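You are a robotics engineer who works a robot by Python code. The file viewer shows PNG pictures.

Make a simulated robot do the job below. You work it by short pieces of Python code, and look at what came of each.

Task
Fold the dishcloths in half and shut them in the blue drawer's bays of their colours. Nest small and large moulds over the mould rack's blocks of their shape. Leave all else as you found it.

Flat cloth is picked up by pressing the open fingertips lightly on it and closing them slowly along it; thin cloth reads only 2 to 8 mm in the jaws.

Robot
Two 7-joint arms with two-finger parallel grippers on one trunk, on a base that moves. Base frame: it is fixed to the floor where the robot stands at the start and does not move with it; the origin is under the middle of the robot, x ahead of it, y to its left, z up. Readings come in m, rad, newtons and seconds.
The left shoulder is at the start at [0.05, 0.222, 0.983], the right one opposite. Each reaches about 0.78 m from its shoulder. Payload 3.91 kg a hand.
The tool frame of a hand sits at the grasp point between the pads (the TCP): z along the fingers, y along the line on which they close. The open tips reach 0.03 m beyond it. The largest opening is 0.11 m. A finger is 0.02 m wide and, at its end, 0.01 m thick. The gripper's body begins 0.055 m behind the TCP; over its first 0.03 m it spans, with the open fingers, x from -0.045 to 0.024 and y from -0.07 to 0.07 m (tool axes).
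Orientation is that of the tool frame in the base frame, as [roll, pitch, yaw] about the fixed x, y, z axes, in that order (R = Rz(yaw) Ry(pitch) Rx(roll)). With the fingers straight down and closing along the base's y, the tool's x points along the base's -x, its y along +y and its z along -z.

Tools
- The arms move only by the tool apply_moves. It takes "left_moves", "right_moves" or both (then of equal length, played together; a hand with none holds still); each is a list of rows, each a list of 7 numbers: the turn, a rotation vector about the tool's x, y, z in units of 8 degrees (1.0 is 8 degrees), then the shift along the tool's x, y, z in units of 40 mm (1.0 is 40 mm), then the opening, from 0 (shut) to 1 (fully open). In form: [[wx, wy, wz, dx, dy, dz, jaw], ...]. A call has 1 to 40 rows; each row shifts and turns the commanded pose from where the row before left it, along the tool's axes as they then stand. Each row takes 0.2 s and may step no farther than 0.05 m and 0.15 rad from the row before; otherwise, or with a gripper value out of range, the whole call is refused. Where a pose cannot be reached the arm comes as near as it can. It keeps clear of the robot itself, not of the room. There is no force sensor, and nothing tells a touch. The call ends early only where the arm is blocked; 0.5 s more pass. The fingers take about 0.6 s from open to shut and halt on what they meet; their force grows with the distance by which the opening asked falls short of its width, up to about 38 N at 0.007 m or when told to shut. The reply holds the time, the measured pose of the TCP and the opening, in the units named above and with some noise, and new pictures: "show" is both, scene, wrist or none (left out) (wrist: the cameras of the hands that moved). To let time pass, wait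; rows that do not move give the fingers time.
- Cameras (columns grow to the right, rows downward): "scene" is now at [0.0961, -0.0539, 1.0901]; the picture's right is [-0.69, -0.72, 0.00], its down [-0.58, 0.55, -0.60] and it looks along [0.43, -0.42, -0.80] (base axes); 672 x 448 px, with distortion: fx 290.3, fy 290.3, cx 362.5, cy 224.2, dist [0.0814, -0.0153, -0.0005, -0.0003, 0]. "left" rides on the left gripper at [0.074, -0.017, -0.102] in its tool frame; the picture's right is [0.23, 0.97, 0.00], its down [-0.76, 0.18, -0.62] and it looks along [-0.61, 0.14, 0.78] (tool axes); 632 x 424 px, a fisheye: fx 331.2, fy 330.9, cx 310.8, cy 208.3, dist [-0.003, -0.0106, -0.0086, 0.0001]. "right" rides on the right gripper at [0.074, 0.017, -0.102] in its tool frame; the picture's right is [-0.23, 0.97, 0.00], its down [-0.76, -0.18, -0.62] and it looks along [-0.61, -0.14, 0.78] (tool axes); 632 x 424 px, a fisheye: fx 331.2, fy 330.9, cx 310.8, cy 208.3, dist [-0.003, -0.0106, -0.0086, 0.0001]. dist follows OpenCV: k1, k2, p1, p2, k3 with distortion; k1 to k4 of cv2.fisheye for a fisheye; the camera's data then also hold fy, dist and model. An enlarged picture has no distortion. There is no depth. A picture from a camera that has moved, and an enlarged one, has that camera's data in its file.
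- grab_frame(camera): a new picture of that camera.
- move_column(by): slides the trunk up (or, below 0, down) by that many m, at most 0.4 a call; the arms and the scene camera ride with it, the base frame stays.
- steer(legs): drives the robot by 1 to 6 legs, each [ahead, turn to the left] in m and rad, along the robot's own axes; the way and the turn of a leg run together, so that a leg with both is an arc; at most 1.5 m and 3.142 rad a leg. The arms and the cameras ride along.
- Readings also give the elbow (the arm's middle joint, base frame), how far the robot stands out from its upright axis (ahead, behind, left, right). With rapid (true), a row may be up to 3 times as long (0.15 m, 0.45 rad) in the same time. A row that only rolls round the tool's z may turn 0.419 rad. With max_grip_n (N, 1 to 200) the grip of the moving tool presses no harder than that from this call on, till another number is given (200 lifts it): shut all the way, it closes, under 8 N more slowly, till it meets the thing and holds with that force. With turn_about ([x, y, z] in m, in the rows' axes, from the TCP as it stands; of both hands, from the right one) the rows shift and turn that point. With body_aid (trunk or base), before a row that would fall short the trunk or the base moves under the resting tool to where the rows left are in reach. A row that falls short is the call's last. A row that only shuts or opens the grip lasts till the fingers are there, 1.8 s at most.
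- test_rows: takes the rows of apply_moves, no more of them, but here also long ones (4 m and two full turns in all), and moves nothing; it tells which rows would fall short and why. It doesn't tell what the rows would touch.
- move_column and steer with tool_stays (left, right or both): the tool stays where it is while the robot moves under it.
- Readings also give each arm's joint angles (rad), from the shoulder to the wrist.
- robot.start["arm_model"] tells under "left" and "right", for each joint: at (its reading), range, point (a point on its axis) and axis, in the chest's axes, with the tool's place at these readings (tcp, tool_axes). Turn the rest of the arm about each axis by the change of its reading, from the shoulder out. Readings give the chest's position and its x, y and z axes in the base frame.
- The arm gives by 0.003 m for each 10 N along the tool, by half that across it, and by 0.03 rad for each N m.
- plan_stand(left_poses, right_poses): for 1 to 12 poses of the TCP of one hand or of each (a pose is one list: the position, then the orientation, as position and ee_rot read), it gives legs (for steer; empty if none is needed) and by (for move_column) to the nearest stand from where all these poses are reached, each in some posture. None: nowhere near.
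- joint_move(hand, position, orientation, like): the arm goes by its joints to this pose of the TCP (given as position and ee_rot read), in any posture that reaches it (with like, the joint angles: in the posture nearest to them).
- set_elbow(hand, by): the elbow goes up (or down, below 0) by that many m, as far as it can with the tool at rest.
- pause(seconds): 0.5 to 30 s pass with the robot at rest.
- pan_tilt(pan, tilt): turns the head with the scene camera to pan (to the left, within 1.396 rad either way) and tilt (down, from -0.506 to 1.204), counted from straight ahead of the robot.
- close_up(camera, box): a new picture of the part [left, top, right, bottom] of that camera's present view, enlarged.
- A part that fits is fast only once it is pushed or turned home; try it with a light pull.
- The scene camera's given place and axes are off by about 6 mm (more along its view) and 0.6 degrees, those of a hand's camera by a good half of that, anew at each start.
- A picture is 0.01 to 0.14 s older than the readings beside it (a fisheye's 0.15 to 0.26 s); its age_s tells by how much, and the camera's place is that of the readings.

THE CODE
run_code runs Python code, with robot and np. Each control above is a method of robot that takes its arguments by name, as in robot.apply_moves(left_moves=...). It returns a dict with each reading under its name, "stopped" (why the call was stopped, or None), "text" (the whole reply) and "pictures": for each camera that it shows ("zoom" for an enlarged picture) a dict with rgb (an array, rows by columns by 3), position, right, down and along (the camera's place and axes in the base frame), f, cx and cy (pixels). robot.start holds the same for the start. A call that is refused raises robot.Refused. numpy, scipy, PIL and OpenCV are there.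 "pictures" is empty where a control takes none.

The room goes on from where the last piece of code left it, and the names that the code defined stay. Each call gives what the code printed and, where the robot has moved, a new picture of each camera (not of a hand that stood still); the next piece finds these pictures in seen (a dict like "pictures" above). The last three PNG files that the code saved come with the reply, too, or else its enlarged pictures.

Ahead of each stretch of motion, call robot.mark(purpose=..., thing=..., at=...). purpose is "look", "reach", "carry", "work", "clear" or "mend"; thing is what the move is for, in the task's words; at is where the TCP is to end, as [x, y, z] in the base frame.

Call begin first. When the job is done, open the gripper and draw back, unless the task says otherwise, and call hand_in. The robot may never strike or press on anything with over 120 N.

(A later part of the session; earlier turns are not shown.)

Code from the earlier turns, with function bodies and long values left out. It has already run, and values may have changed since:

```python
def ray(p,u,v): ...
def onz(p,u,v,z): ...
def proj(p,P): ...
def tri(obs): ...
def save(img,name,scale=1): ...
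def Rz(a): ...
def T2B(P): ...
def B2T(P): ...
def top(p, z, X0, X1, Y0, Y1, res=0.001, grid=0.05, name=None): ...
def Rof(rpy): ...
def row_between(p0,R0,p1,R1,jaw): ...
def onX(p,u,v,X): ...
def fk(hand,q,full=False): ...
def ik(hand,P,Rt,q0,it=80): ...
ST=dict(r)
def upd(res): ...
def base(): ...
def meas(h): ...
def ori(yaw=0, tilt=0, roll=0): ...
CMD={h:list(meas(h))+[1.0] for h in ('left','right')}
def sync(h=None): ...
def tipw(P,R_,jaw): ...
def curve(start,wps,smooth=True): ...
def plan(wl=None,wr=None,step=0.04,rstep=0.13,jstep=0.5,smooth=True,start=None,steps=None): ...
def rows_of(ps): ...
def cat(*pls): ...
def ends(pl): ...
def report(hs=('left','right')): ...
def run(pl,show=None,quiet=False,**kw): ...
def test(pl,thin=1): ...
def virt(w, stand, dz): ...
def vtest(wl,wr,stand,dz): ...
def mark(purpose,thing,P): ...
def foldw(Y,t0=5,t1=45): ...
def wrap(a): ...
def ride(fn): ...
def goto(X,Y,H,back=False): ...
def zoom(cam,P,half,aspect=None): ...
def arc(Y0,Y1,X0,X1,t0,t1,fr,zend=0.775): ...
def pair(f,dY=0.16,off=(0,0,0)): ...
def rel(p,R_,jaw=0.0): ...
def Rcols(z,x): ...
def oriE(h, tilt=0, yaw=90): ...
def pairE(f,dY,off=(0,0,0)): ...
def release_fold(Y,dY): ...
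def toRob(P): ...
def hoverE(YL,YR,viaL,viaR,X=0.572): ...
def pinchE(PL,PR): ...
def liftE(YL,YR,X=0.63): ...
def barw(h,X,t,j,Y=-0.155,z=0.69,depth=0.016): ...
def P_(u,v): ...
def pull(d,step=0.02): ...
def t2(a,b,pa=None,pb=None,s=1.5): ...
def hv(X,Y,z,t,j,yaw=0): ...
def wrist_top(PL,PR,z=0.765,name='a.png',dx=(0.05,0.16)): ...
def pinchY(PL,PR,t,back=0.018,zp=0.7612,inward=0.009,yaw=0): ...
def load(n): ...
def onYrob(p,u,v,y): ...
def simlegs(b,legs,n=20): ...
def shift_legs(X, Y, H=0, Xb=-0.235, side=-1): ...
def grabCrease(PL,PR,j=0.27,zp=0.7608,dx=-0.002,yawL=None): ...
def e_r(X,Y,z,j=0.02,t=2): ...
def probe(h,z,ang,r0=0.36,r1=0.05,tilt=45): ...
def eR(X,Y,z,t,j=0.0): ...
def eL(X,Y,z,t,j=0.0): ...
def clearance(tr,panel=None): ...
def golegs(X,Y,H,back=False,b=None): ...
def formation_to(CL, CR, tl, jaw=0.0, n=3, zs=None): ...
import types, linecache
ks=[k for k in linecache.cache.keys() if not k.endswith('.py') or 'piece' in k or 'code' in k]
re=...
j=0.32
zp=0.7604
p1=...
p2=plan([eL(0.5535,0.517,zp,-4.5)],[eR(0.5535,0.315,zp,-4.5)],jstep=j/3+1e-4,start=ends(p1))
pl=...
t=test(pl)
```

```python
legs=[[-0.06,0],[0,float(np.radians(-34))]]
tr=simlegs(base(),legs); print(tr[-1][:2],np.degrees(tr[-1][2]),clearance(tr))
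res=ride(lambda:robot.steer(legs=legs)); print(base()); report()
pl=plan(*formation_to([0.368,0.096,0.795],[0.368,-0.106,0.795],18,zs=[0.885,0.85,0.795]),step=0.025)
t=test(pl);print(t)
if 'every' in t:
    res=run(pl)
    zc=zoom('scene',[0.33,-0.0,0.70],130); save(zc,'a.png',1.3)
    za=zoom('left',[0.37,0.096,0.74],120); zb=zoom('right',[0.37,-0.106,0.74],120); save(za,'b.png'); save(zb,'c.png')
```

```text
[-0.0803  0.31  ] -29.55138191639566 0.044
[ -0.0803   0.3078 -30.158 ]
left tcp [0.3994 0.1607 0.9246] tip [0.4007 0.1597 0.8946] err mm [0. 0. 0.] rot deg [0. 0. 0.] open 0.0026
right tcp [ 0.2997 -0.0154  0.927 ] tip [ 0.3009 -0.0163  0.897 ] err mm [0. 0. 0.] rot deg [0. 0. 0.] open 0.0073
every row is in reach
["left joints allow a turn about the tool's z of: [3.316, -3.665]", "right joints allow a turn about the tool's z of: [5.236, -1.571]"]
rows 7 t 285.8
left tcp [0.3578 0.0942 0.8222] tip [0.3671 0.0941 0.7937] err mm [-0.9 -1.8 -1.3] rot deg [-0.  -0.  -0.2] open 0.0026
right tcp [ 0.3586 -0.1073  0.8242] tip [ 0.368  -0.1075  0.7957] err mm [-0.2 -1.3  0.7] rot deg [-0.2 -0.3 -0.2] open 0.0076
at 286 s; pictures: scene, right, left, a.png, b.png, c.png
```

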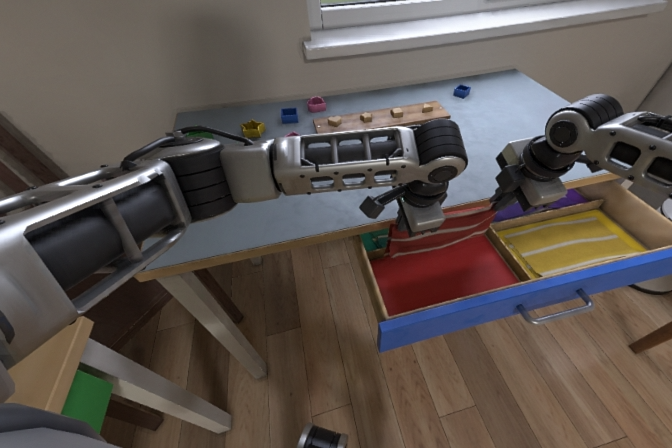

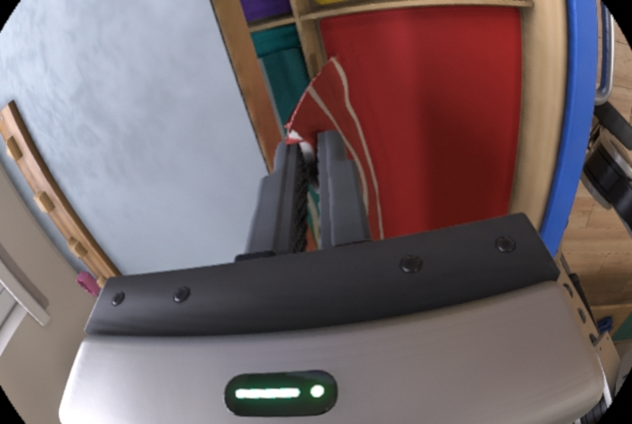

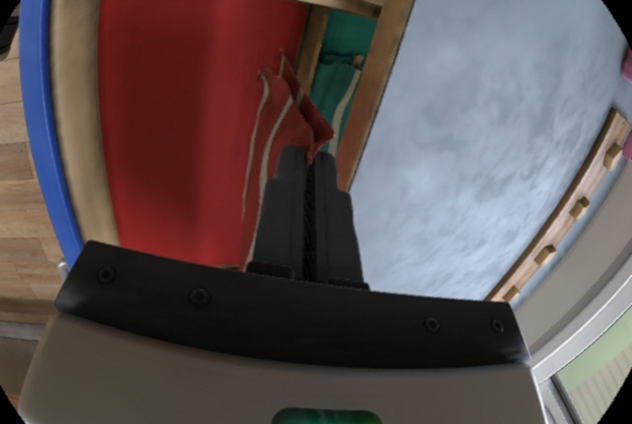

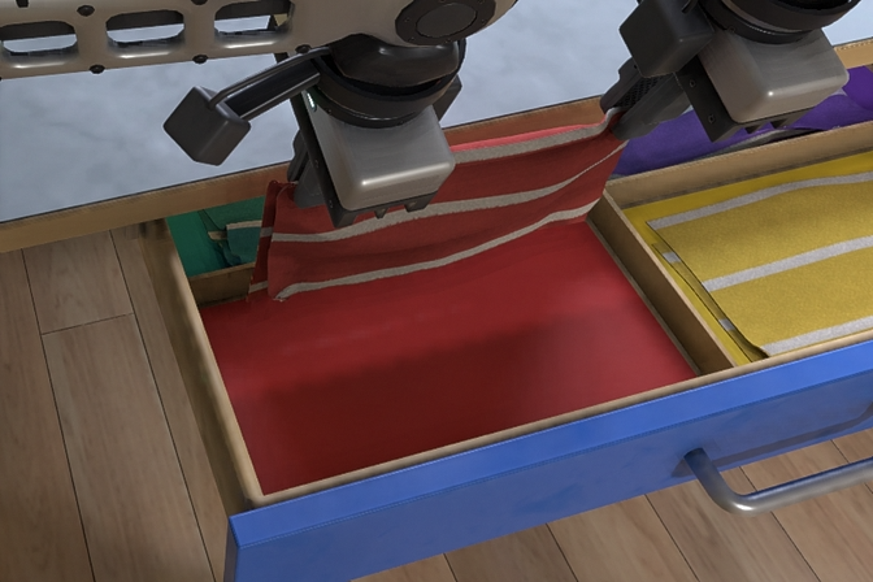

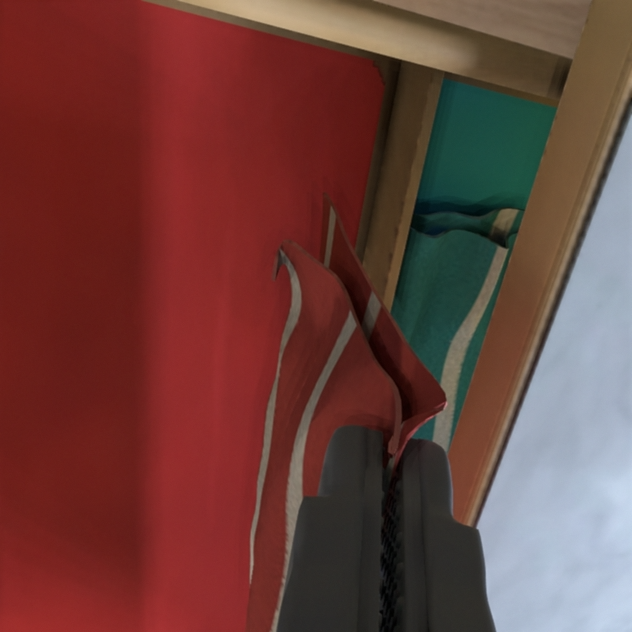

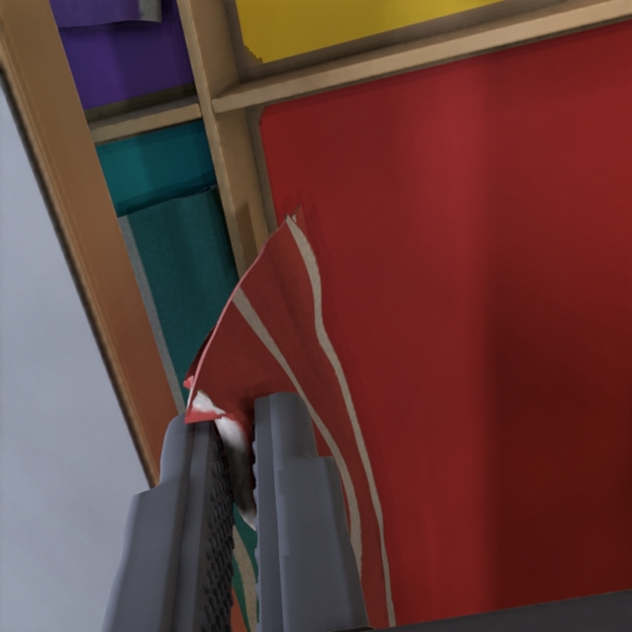

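```python
La=robot.grab_frame(camera='left')['pictures']['left'];Ra=robot.grab_frame(camera='right')['pictures']['right']
i1=top(La,0.677,0.18,0.46,0.0,0.20,0.0004,0.02);i2=top(Ra,0.677,0.18,0.46,-0.22,-0.02,0.0004,0.02)
save(np.hstack([np.array(i1),np.array(i2)]),'a.png')
i1=top(La,0.647,0.18,0.46,0.0,0.20,0.0004,0.02);i2=top(Ra,0.647,0.18,0.46,-0.22,-0.02,0.0004,0.02)
save(np.hstack([np.array(i1),np.array(i2)]),'b.png')
```

```text
at 286 s; pictures: a.png, b.png
```

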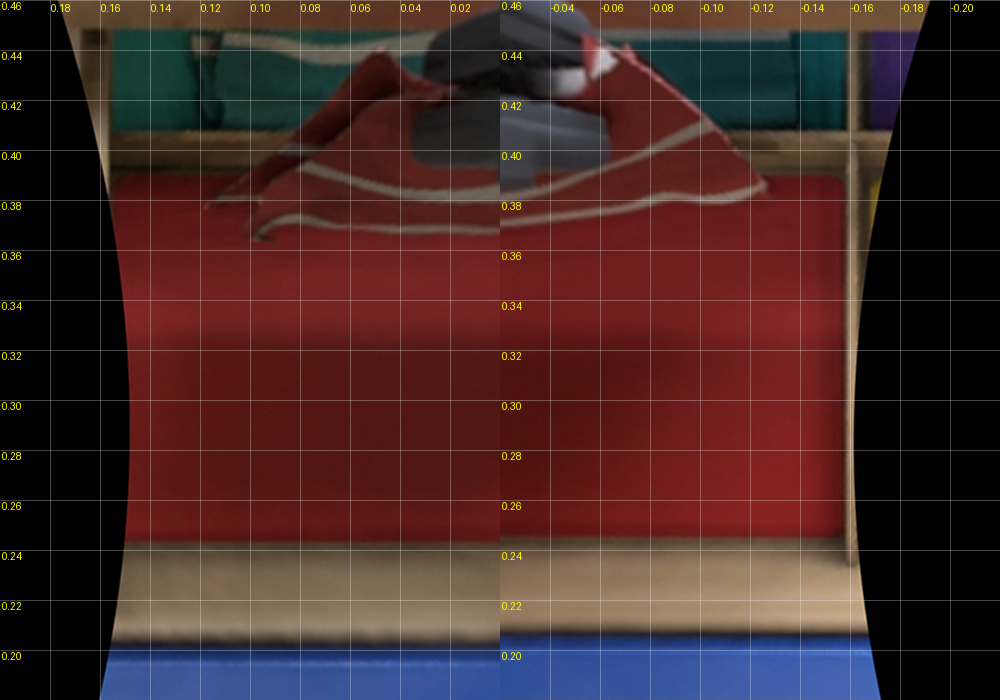

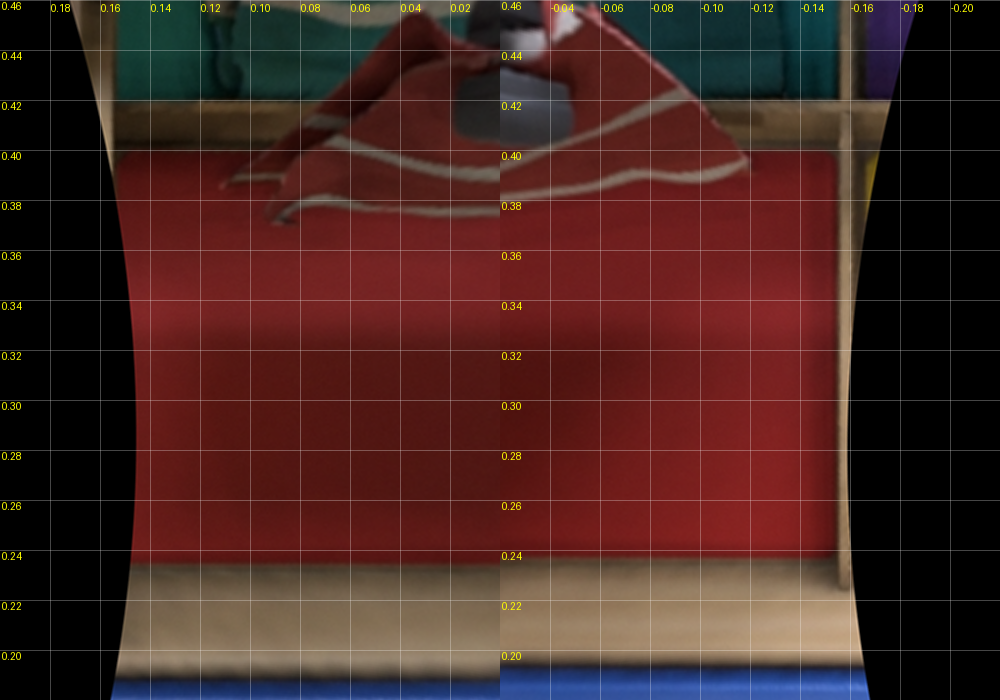

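```python
f=[(0.378,0.099,0.775,20,0),(0.375,0.099,0.755,20,0),(0.345,0.099,0.720,16,0),(0.307,0.099,0.684,9,0),(0.278,0.099,0.661,3,0)]
wl,wr=pairE(f,0.204)
pl=plan(wl,wr,step=0.018)
t=test(pl); print(t)
if 'every' in t:
    mark('carry','red dishcloth into the red bay',wl[-1][0])
    run(pl)
    za=zoom('left',[0.31,0.099,0.65],130); zb=zoom('right',[0.31,-0.106,0.65],130)
```

```text
every row is in reach
["left joints allow a turn about the tool's z of: [3.316, -3.316]", "right joints allow a turn about the tool's z of: [4.538, -1.571]"]
rows 10 t 288.8
left tcp [0.2765 0.0968 0.692 ] tip [0.2781 0.0968 0.662 ] err mm [ 0.1 -2.2  1. ] rot deg [-0.1 -0.1 -0.2] open 0.0026
right tcp [ 0.2755 -0.1061  0.6904] tip [ 0.2771 -0.1061  0.6604] err mm [-0.9 -1.1 -0.6] rot deg [ 0.1 -0.1  0. ] open 0.0075
at 289 s; pictures: scene, right, left, 649_zoom.png, 651_zoom.png
```

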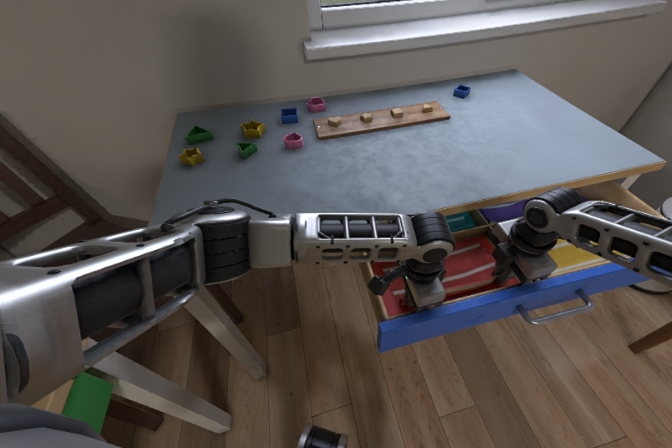

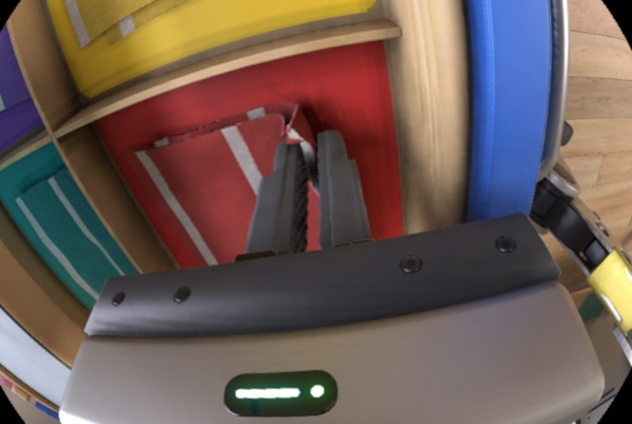

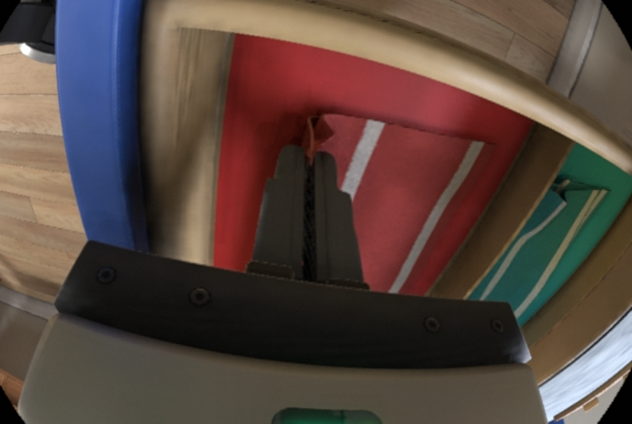

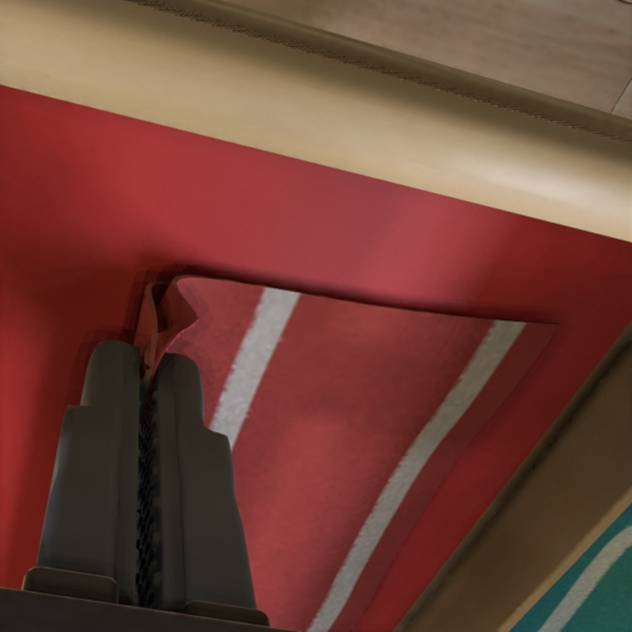

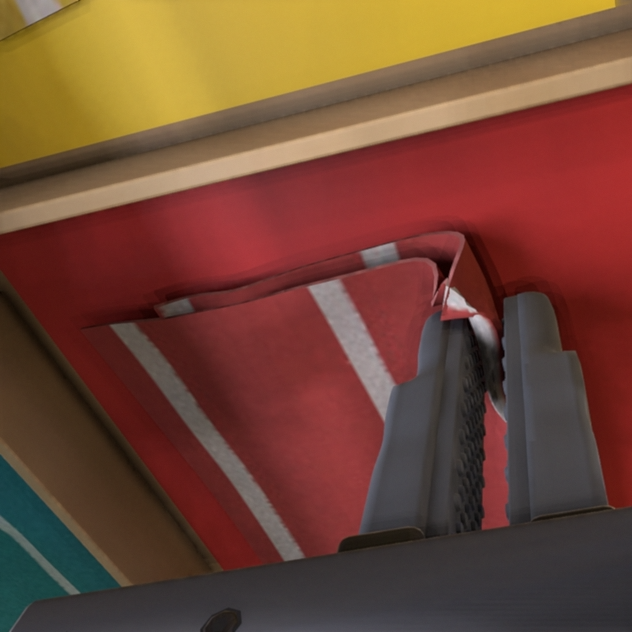

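```python
f=[(0.274,0.099,0.659,3,0.25)]
wl,wr=pairE(f,0.204)
pl1=plan(wl,wr,jstep=0.07)
f=[(0.277,0.099,0.70,3,0.27),(0.275,0.099,0.78,5,0.27)]
wl,wr=pairE(f,0.204)
wl+=[eL(0.30,0.17,0.85,5,0.27)]; wr+=[eR(0.20,-0.14,0.82,15,0.27)]
pl2=plan(wl,wr,steps=[0.02,0.035,0.04],start=ends(pl1))
pl=cat(pl1,pl2)
t=test(pl); print(t, wl[-1][0], wr[-1][0])
if 'every' in t:
    mark('clear','red dishcloth',wl[-1][0])
    run(pl)
    z=zoom('scene',[0.33,-0.0,0.66],80); save(z,'a.png',1.3)
    z=zoom('scene',[0.33,-0.32,0.66],80); save(z,'b.png',1.3)
```

```text
every row is in reach [0.2974 0.17   0.8799] [ 0.1922 -0.14    0.849 ]
["left joints allow a turn about the tool's z of: [3.316, -2.793]", "right joints allow a turn about the tool's z of: [4.363, -1.745]"]
rows 12 t 291.7
left tcp [0.2973 0.1701 0.881 ] tip [0.2998 0.1701 0.8511] err mm [-0.1  0.1  1.1] rot deg [ 0.2  0.2 -0.2] open 0.0291
right tcp [ 0.1934 -0.142   0.8488] tip [ 0.2013 -0.1421  0.8199] err mm [ 1.2 -2.  -0.2] rot deg [-0.1 -0.2  0.1] open 0.0298
at 292 s; pictures: scene, right, left, a.png, b.png
```

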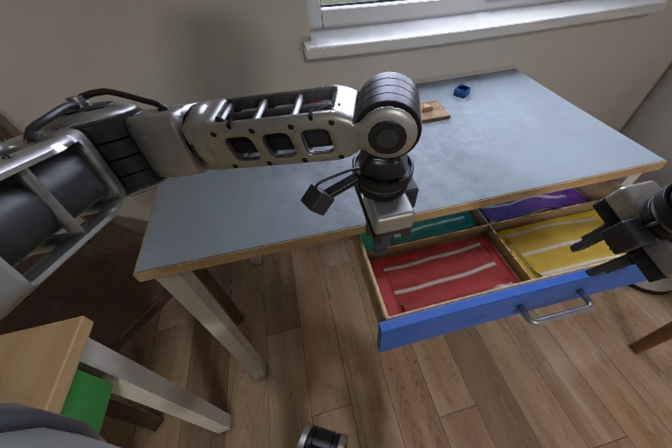

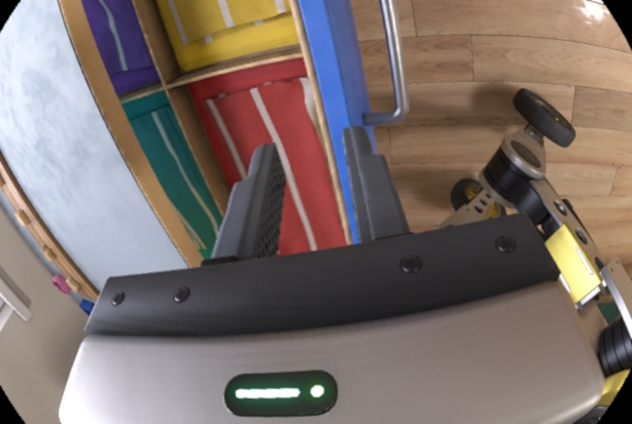

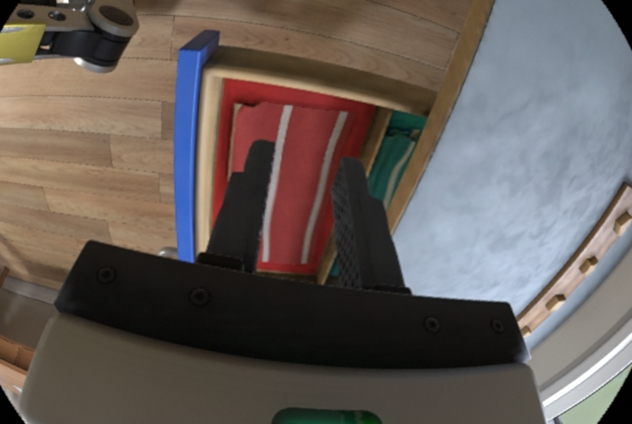

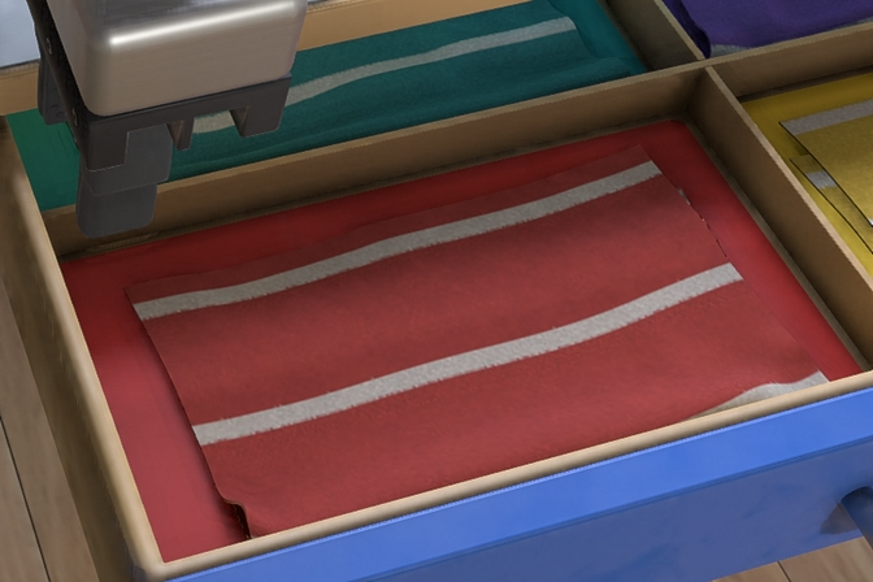

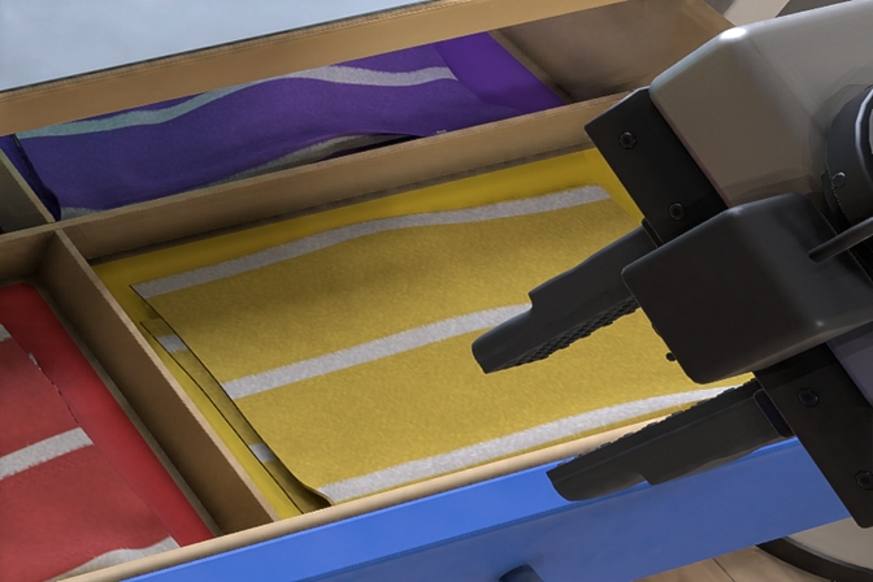

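```python
za=zoom('left',[0.32,0.03,0.65],110); zb=zoom('right',[0.35,-0.16,0.65],130)
save(np.hstack([za['rgb'],zb['rgb']]),'a.png')
zc=zoom('right',[0.44,-0.30,0.65],60); zd=zoom('left',[0.44,0.08,0.65],60)
save(np.hstack([zc['rgb'],zd['rgb']]),'b.png')
Ra=robot.grab_frame(camera='right')['pictures']['right']
top(Ra,0.687,0.12,0.30,-0.27,-0.05,0.0003,0.02,'c.png')
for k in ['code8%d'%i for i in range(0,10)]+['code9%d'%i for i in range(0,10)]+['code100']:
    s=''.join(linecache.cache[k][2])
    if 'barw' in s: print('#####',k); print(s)
```

```text
at 292 s; pictures: a.png, b.png, c.png
```

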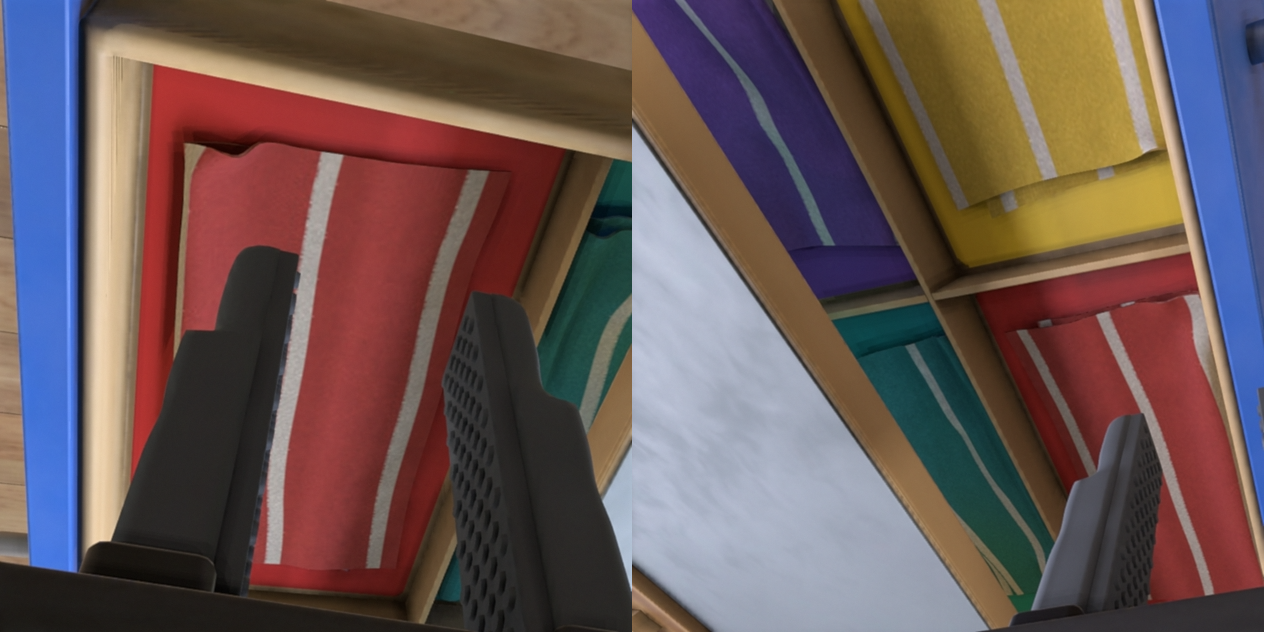

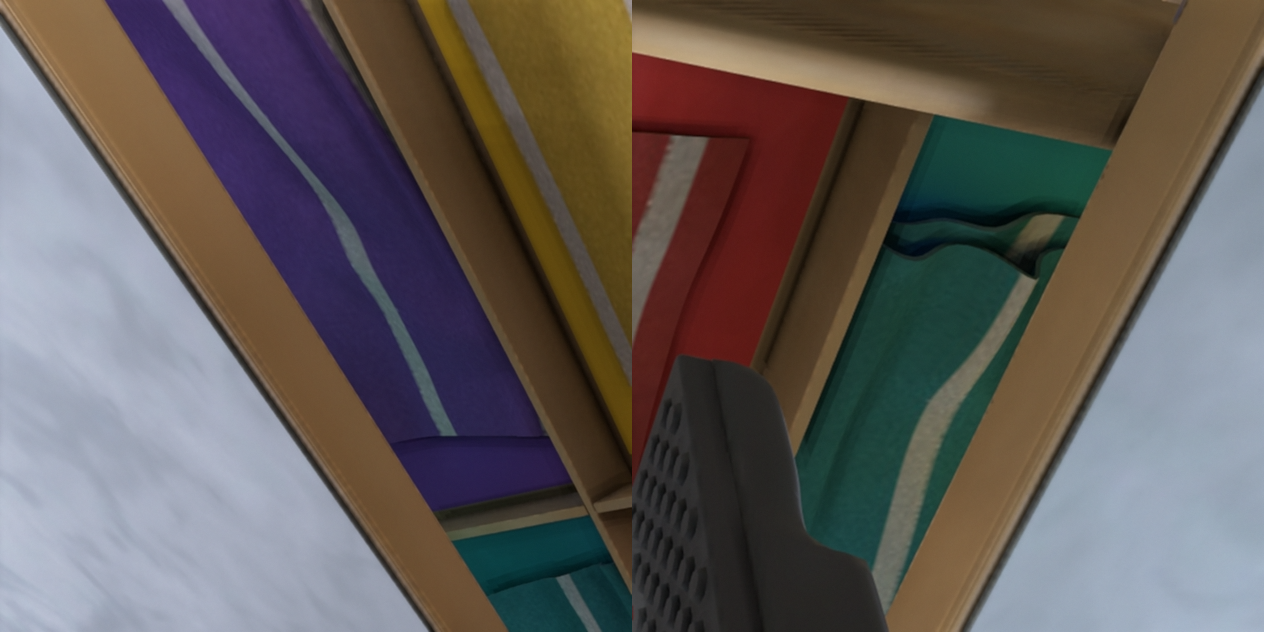

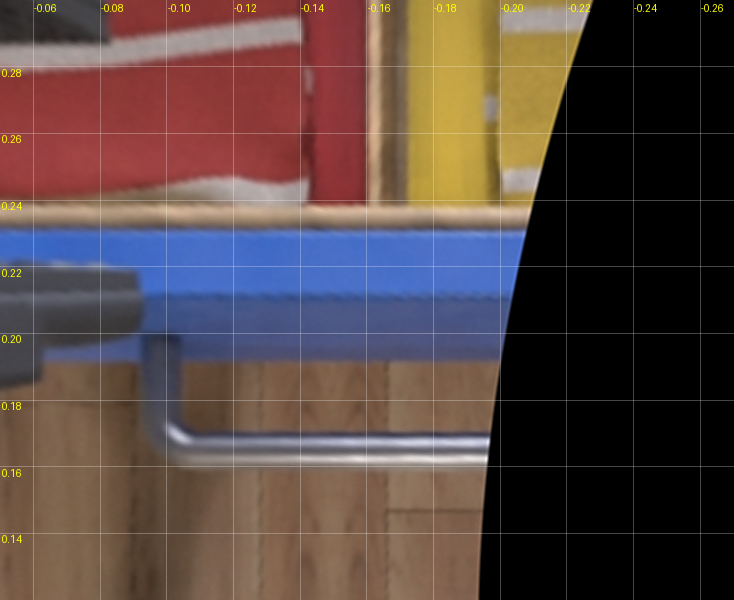

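```python
La=robot.grab_frame(camera='left')['pictures']['left']
i1=top(La,0.76,0.36,0.48,0.05,0.25,0.0003,0.02);i2=top(Ra,0.76,0.36,0.48,-0.22,-0.02,0.0003,0.02)
save(np.hstack([np.array(i1),np.array(i2)]),'a.png')
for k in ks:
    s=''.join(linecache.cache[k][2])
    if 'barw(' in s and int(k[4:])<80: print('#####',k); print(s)
import os; print(sorted(os.listdir('pics'))[:40])
```

```text
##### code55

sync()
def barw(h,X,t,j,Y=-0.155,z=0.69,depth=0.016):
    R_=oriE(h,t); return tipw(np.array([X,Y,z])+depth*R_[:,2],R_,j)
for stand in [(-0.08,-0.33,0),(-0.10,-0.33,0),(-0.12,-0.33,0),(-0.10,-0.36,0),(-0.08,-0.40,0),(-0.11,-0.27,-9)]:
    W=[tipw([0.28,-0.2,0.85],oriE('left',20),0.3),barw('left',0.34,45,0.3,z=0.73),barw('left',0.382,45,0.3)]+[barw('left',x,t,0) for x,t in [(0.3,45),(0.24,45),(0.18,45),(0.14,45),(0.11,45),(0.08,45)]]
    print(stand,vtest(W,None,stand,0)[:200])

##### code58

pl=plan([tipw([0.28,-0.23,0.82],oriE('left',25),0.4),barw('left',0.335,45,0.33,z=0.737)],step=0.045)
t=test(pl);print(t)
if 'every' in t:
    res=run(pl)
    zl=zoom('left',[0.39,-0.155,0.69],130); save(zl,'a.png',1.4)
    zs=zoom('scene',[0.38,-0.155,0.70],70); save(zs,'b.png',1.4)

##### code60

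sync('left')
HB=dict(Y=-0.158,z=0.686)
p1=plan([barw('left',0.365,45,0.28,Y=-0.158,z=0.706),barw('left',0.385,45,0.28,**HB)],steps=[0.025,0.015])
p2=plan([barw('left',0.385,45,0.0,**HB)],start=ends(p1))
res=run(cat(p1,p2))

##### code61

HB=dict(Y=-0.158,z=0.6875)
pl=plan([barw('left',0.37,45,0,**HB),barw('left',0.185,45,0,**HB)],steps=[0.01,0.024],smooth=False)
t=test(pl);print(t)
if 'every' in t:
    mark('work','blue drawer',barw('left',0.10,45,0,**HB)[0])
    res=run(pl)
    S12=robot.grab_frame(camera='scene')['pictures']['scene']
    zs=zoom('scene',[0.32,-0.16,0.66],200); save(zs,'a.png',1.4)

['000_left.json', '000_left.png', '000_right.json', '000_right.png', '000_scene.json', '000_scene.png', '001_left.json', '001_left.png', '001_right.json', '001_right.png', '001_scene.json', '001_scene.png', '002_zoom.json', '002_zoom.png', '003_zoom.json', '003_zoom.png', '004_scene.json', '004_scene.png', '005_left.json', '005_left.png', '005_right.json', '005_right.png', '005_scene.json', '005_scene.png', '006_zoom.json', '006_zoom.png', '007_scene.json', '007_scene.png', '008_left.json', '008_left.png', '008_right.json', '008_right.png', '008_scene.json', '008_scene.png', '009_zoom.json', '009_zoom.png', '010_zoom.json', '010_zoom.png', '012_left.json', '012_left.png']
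at 292 s; pictures: a.png
```

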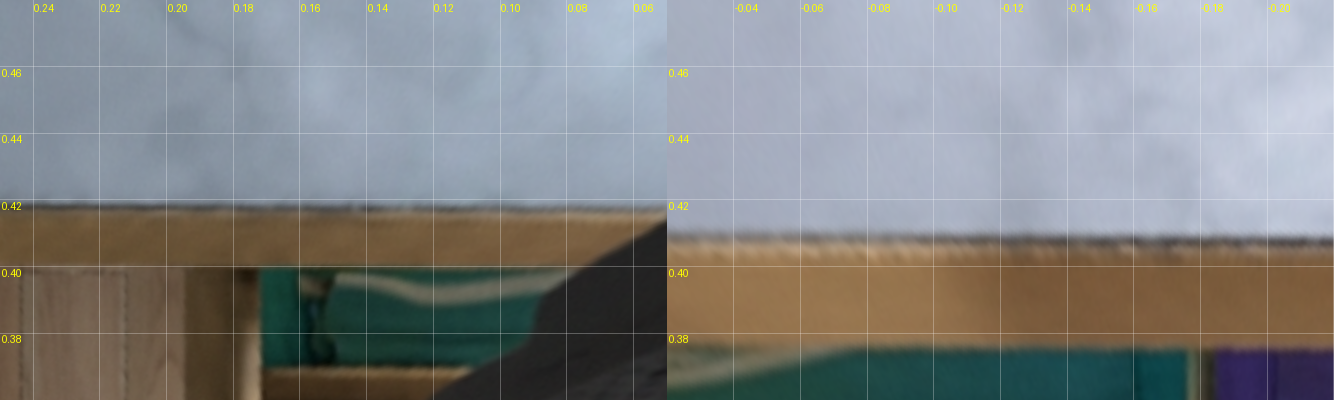

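```python
p1=plan(None,[eR(0.16,-0.085,0.77,38,0),eR(0.165,-0.06,0.71,55,0),eR(0.19,-0.06,0.69,55,0)],steps=[0.035,0.03,0.015])
p2=plan(None,[eR(0.215,-0.06,0.69,55,0),eR(0.385,-0.06,0.69,55,0),eR(0.412,-0.06,0.69,55,0)],steps=[0.012,0.02,0.007],start=ends(p1),smooth=False)
t=test(cat(p1,p2)); print(t)
if 'every' in t:
    mark('reach','blue drawer',eR(0.19,-0.06,0.69,55)[0]); run(p1)
    mark('work','blue drawer',eR(0.415,-0.06,0.69,55)[0]); run(p2)
    z=zoom('scene',[0.41,-0.15,0.70],150); save(z,'a.png',1.3)
    z=zoom('left',[0.42,0.18,0.72],70); save(z,'b.png')
```

```text
every row is in reach
["right joints allow a turn about the tool's z of: [5.411, -3.665]"]
rows 9 t 293.8
right tcp [ 0.1649 -0.059   0.707 ] tip [ 0.1895 -0.0591  0.6898] err mm [-0.5  1.  -0.2] rot deg [ 0.1  0.1 -0.3] open 0.0001
["right joints allow a turn about the tool's z of: [4.014, -4.014]"]
rows 15 t 297.2
right tcp [ 0.3839 -0.061   0.7077] tip [ 0.4084 -0.0611  0.6903] err mm [-3.5 -1.   0.5] rot deg [-0.1  0.4 -0. ] open 0.0001
at 297 s; pictures: scene, right, a.png, b.png
```

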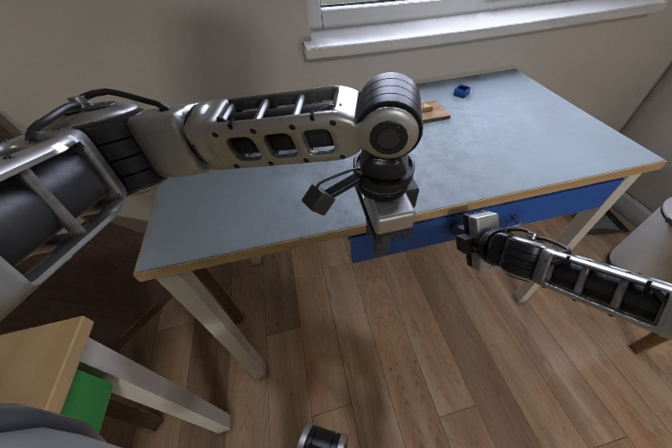

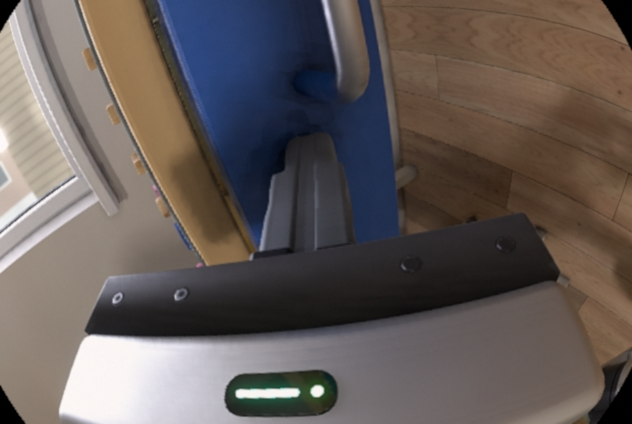

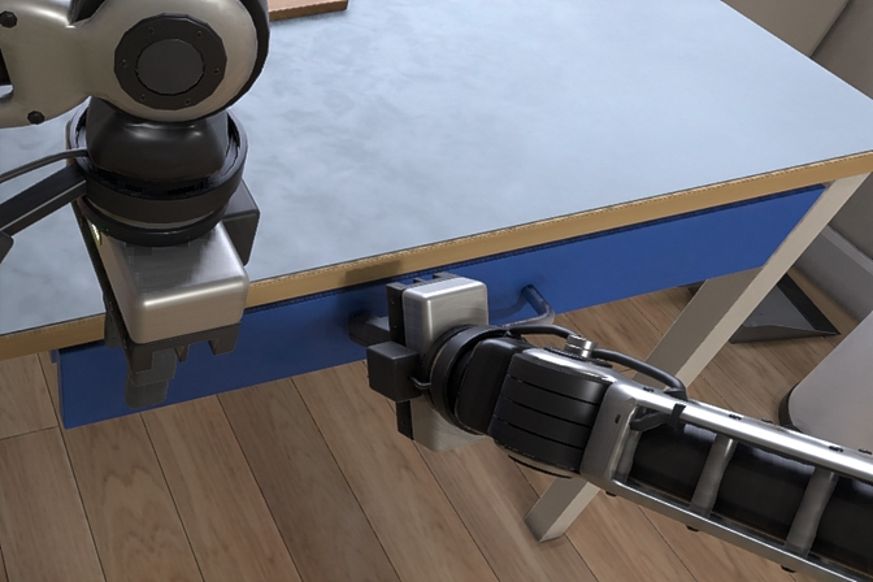

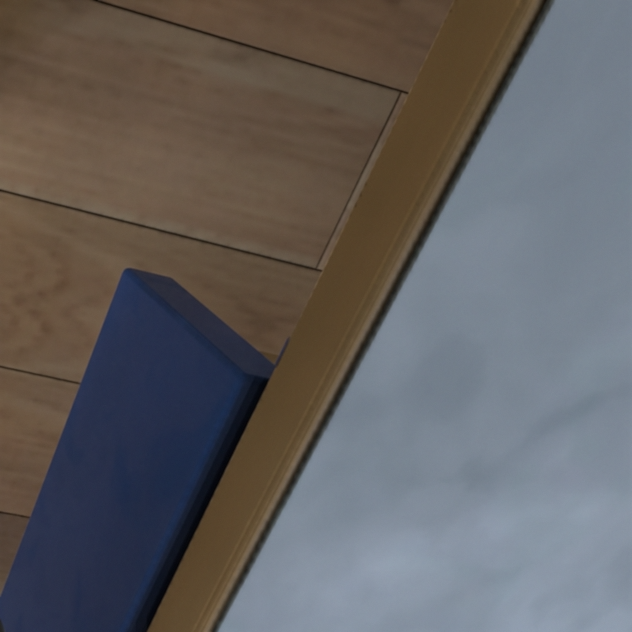

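```python
run(plan(None,[eR(0.416,-0.06,0.69,55,0)],step=0.005))
z=zoom('left',[0.42,0.18,0.72],70); save(z,'b.png')
```

```text
["right joints allow a turn about the tool's z of: [4.189, -4.014]"]
rows 1 t 297.6
right tcp [ 0.3885 -0.0611  0.7069] tip [ 0.413  -0.0611  0.6895] err mm [-2.9 -1.1 -0.3] rot deg [-0.1  0.4  0.1] open 0.0001
at 298 s; pictures: scene, right, b.png
```

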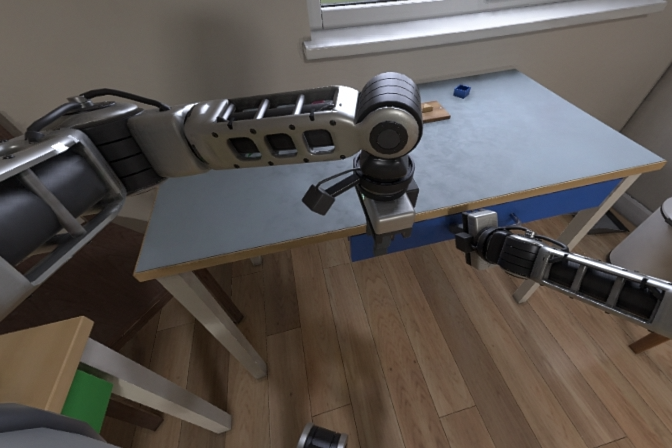

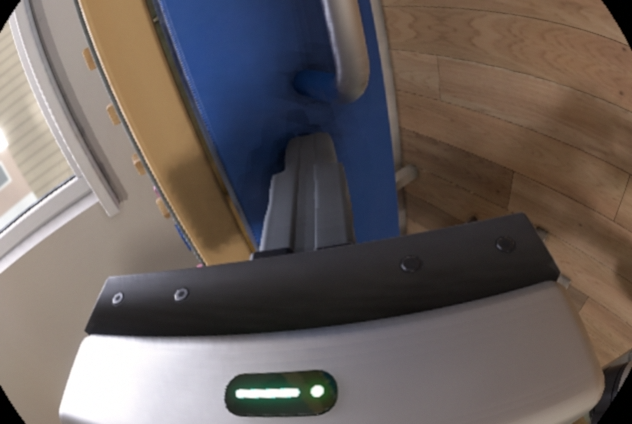

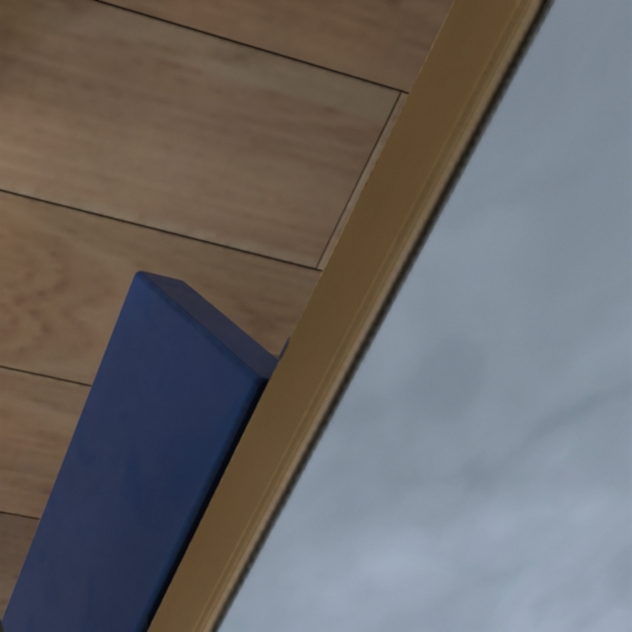

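```python
run(plan(None,[eR(0.422,-0.06,0.69,55,0)],step=0.004))
z=zoom('left',[0.42,0.18,0.72],70); save(z,'b.png')
```

```text
["right joints allow a turn about the tool's z of: [4.189, -4.014]"]
rows 2 t 298.4
right tcp [ 0.394  -0.0619  0.7077] tip [ 0.4186 -0.0619  0.6905] err mm [-3.4 -1.9  0.5] rot deg [-0.2  0.1  0.1] open 0.0001
at 298 s; pictures: scene, right, b.png
```

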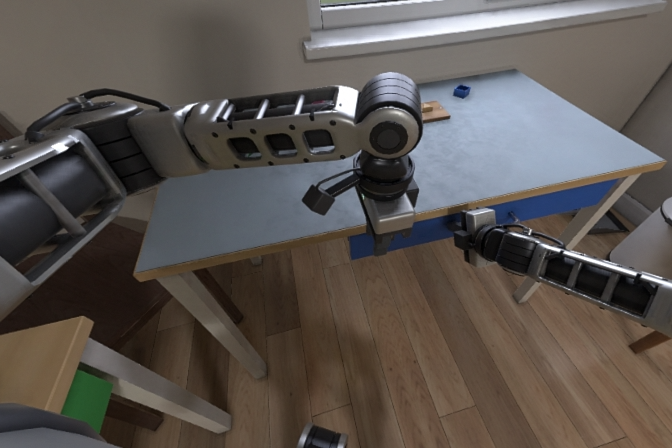

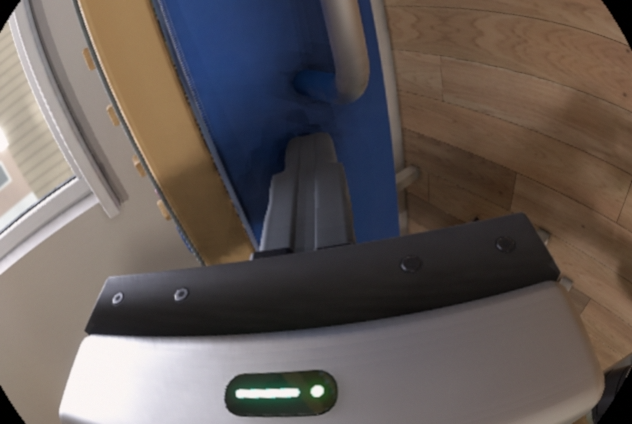

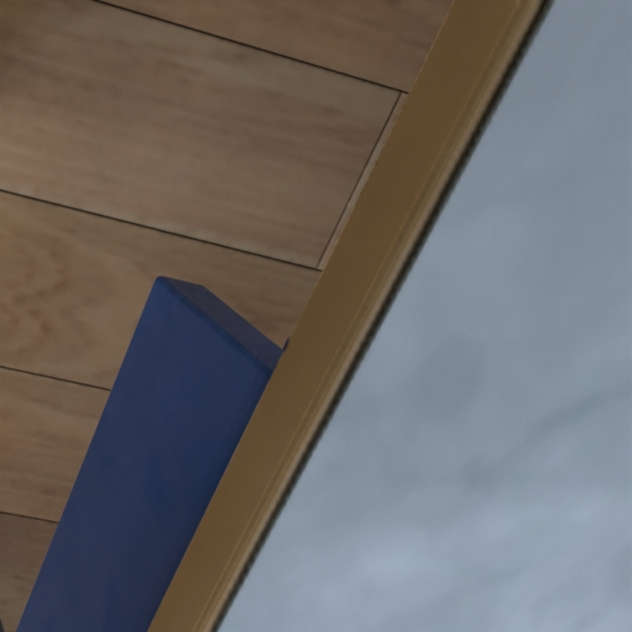

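```python
run(plan(None,[eR(0.429,-0.06,0.69,55,0)],step=0.004))
z=zoom('left',[0.42,0.18,0.72],70); save(z,'b.png')
```

```text
["right joints allow a turn about the tool's z of: [4.189, -4.189]"]
rows 2 t 299.0
right tcp [ 0.3991 -0.0617  0.7069] tip [ 0.4236 -0.0617  0.6896] err mm [-5.3 -1.7 -0.3] rot deg [-0.2  0.2  0. ] open 0.0001
at 299 s; pictures: scene, right, b.png
```

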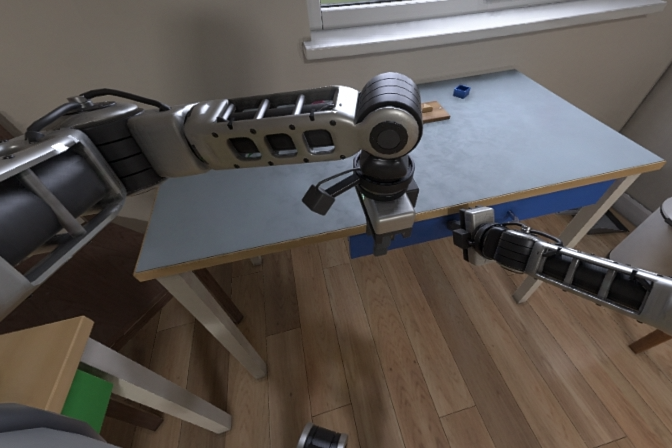

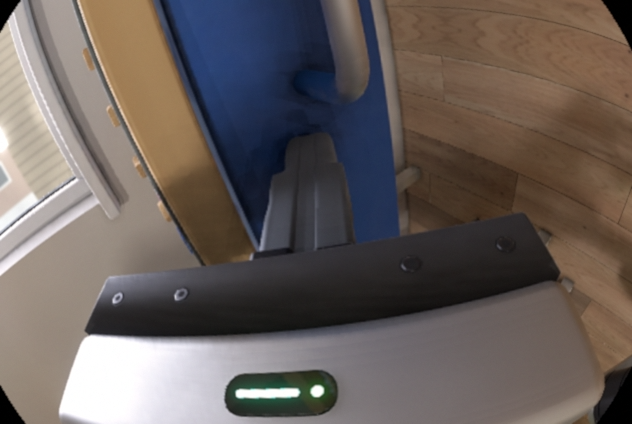

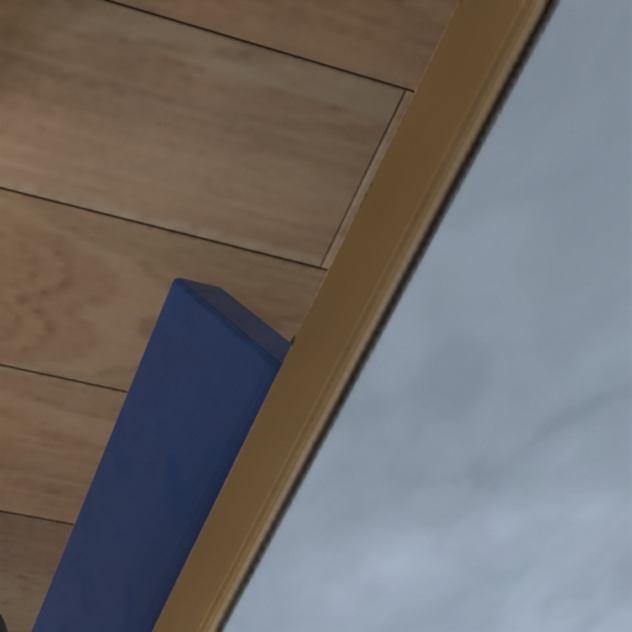

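```python
fs=sorted(f[:-5] for f in os.listdir('pics') if f.endswith('.json') and ('left' in f or 'right' in f))
print(len(fs))
# which hand pictures see the robot's waist?
import json
print(json.load(open('pics/000_left.json')).keys())
ims=[load('000_left')['rgb'],load('000_right')['rgb']]
save(np.hstack(ims),'a.png')
print(robot.start['text'])
```

```text
309
dict_keys(['position', 'right', 'down', 'along', 'f', 'cx', 'cy', 'fy', 'dist', 'model', 'age_s'])
time: 0.0
left_position: [0.4896, -0.0262, 0.9051]
left_ee_rot: [-3.141, -0.001, -3.139]
left_opening: 0.1099
left_joint angles: [1.518, -0.033, -1.049, 1.117, 1.272, -2.011, 1.07]
left_elbow: [0.346, 0.1951, 0.9797]
right_position: [0.2551, -0.3127, 0.8042]
right_ee_rot: [-3.139, 0.0, -3.141]
right_opening: 0.1098
right_joint angles: [0.398, 1.702, -0.389, 2.492, 1.655, -1.484, 0.867]
right_elbow: [0.0538, -0.5159, 1.0188]
trunk travel left (down, up): [-0.225, 0.257]
robot x, y, heading: [0.0016, 0.0002, 0.001]
stands out: [0.537, 0.293, 0.293, 0.585]
chest position: [-0.0011, -0.0007, 0.9823]
chest axes: [[1.0, 0.0, 0.0], [0.0, 1.0, 0.0], [0.0, 0.0, 1.0]]
head pan, tilt: [-0.764, 0.923]
at 299 s; pictures: a.png
```

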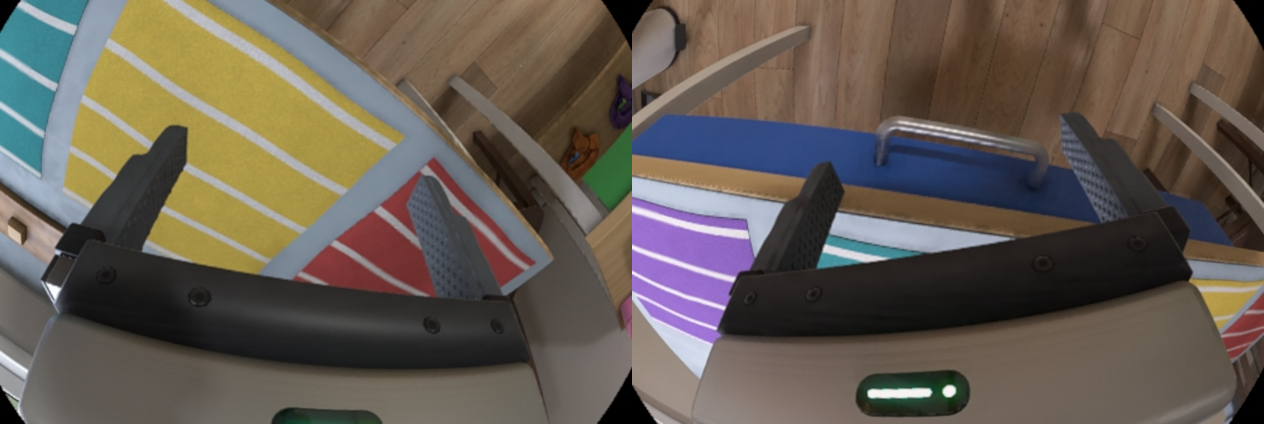

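```python
def probe2(h,z,y,tilt=35):
    d=np.array([1.,0,0])
    Rp=Rcols(-d*np.sin(np.radians(tilt))+np.array([0,0,-np.cos(np.radians(tilt))]),d+np.array([0,0,-1.0]))
    rs=np.arange(0.34,0.0,-0.0125)
    W=[rel(np.array([0.38,y,0.86]),Rp)]+[rel(np.array([r,y,z])-0.03*Rp[:,2],Rp) for r in rs]
    t=robot.test_rows(**{h+'_moves':rows_of([tuple(CMD[h])]+W)})['text']
    m=re.search(r'row (\d+): (.*?); short by ([\d.]+)',t)
    return (round(rs[max(int(m.group(1))-2,0)]+float(m.group(3)),3),m.group(1),m.group(2)[:26]) if m else t[:30]
print(ST['chest position'])
for z in (0.58,0.62,0.66,0.70,0.74,0.78,0.82,0.86,0.90):
    print(z,[(y,probe2('left',z,y)) for y in (0.0,0.08,0.15)])
```

```text
[0.0474, 0.3161, 1.1034]
0.58 [(0.0, (np.float64(0.163), '17', 'the arm would meet the rob')), (0.08, (np.float64(0.163), '17', 'the arm would meet the rob')), (0.15, (np.float64(0.163), '17', 'the arm would meet the rob'))]
0.62 [(0.0, (np.float64(0.163), '17', 'the arm would meet the rob')), (0.08, (np.float64(0.163), '17', 'the arm would meet the rob')), (0.15, (np.float64(0.163), '17', 'the arm would meet the rob'))]
0.66 [(0.0, (np.float64(0.163), '17', 'the arm would meet the rob')), (0.08, (np.float64(0.163), '17', 'the arm would meet the rob')), (0.15, (np.float64(0.163), '17', 'the arm would meet the rob'))]
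0.7 [(0.0, (np.float64(0.146), '18', 'the arm would meet the rob')), (0.08, (np.float64(0.144), '18', 'the arm would meet the rob')), (0.15, (np.float64(0.144), '18', 'the arm would meet the rob'))]
0.74 [(0.0, (np.float64(0.108), '21', 'the arm would meet the rob')), (0.08, (np.float64(0.108), '21', 'the arm would meet the rob')), (0.15, (np.float64(0.108), '21', 'the arm would meet the rob'))]
0.78 [(0.0, (np.float64(0.108), '21', 'the arm would meet the rob')), (0.08, (np.float64(0.108), '21', 'the arm would meet the rob')), (0.15, (np.float64(0.108), '21', 'the arm would meet the rob'))]
0.82 [(0.0, (np.float64(0.108), '21', 'the arm would meet the rob')), (0.08, (np.float64(0.108), '21', 'the arm would meet the rob')), (0.15, (np.float64(0.108), '21', 'the arm would meet the rob'))]
0.86 [(0.0, (np.float64(0.108), '21', 'the arm would meet the rob')), (0.08, (np.float64(0.108), '21', 'the arm would meet the rob')), (0.15, (np.float64(0.119), '20', 'joint 4 at its end (1 is a'))]
0.9 [(0.0, (np.float64(0.108), '21', 'the arm would meet the rob')), (0.08, (np.float64(0.108), '21', 'the arm would meet the rob')), (0.15, (np.float64(0.127), '20', 'joint 4 at its end (1 is a'))]
at 299 s; pictures: scene
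```

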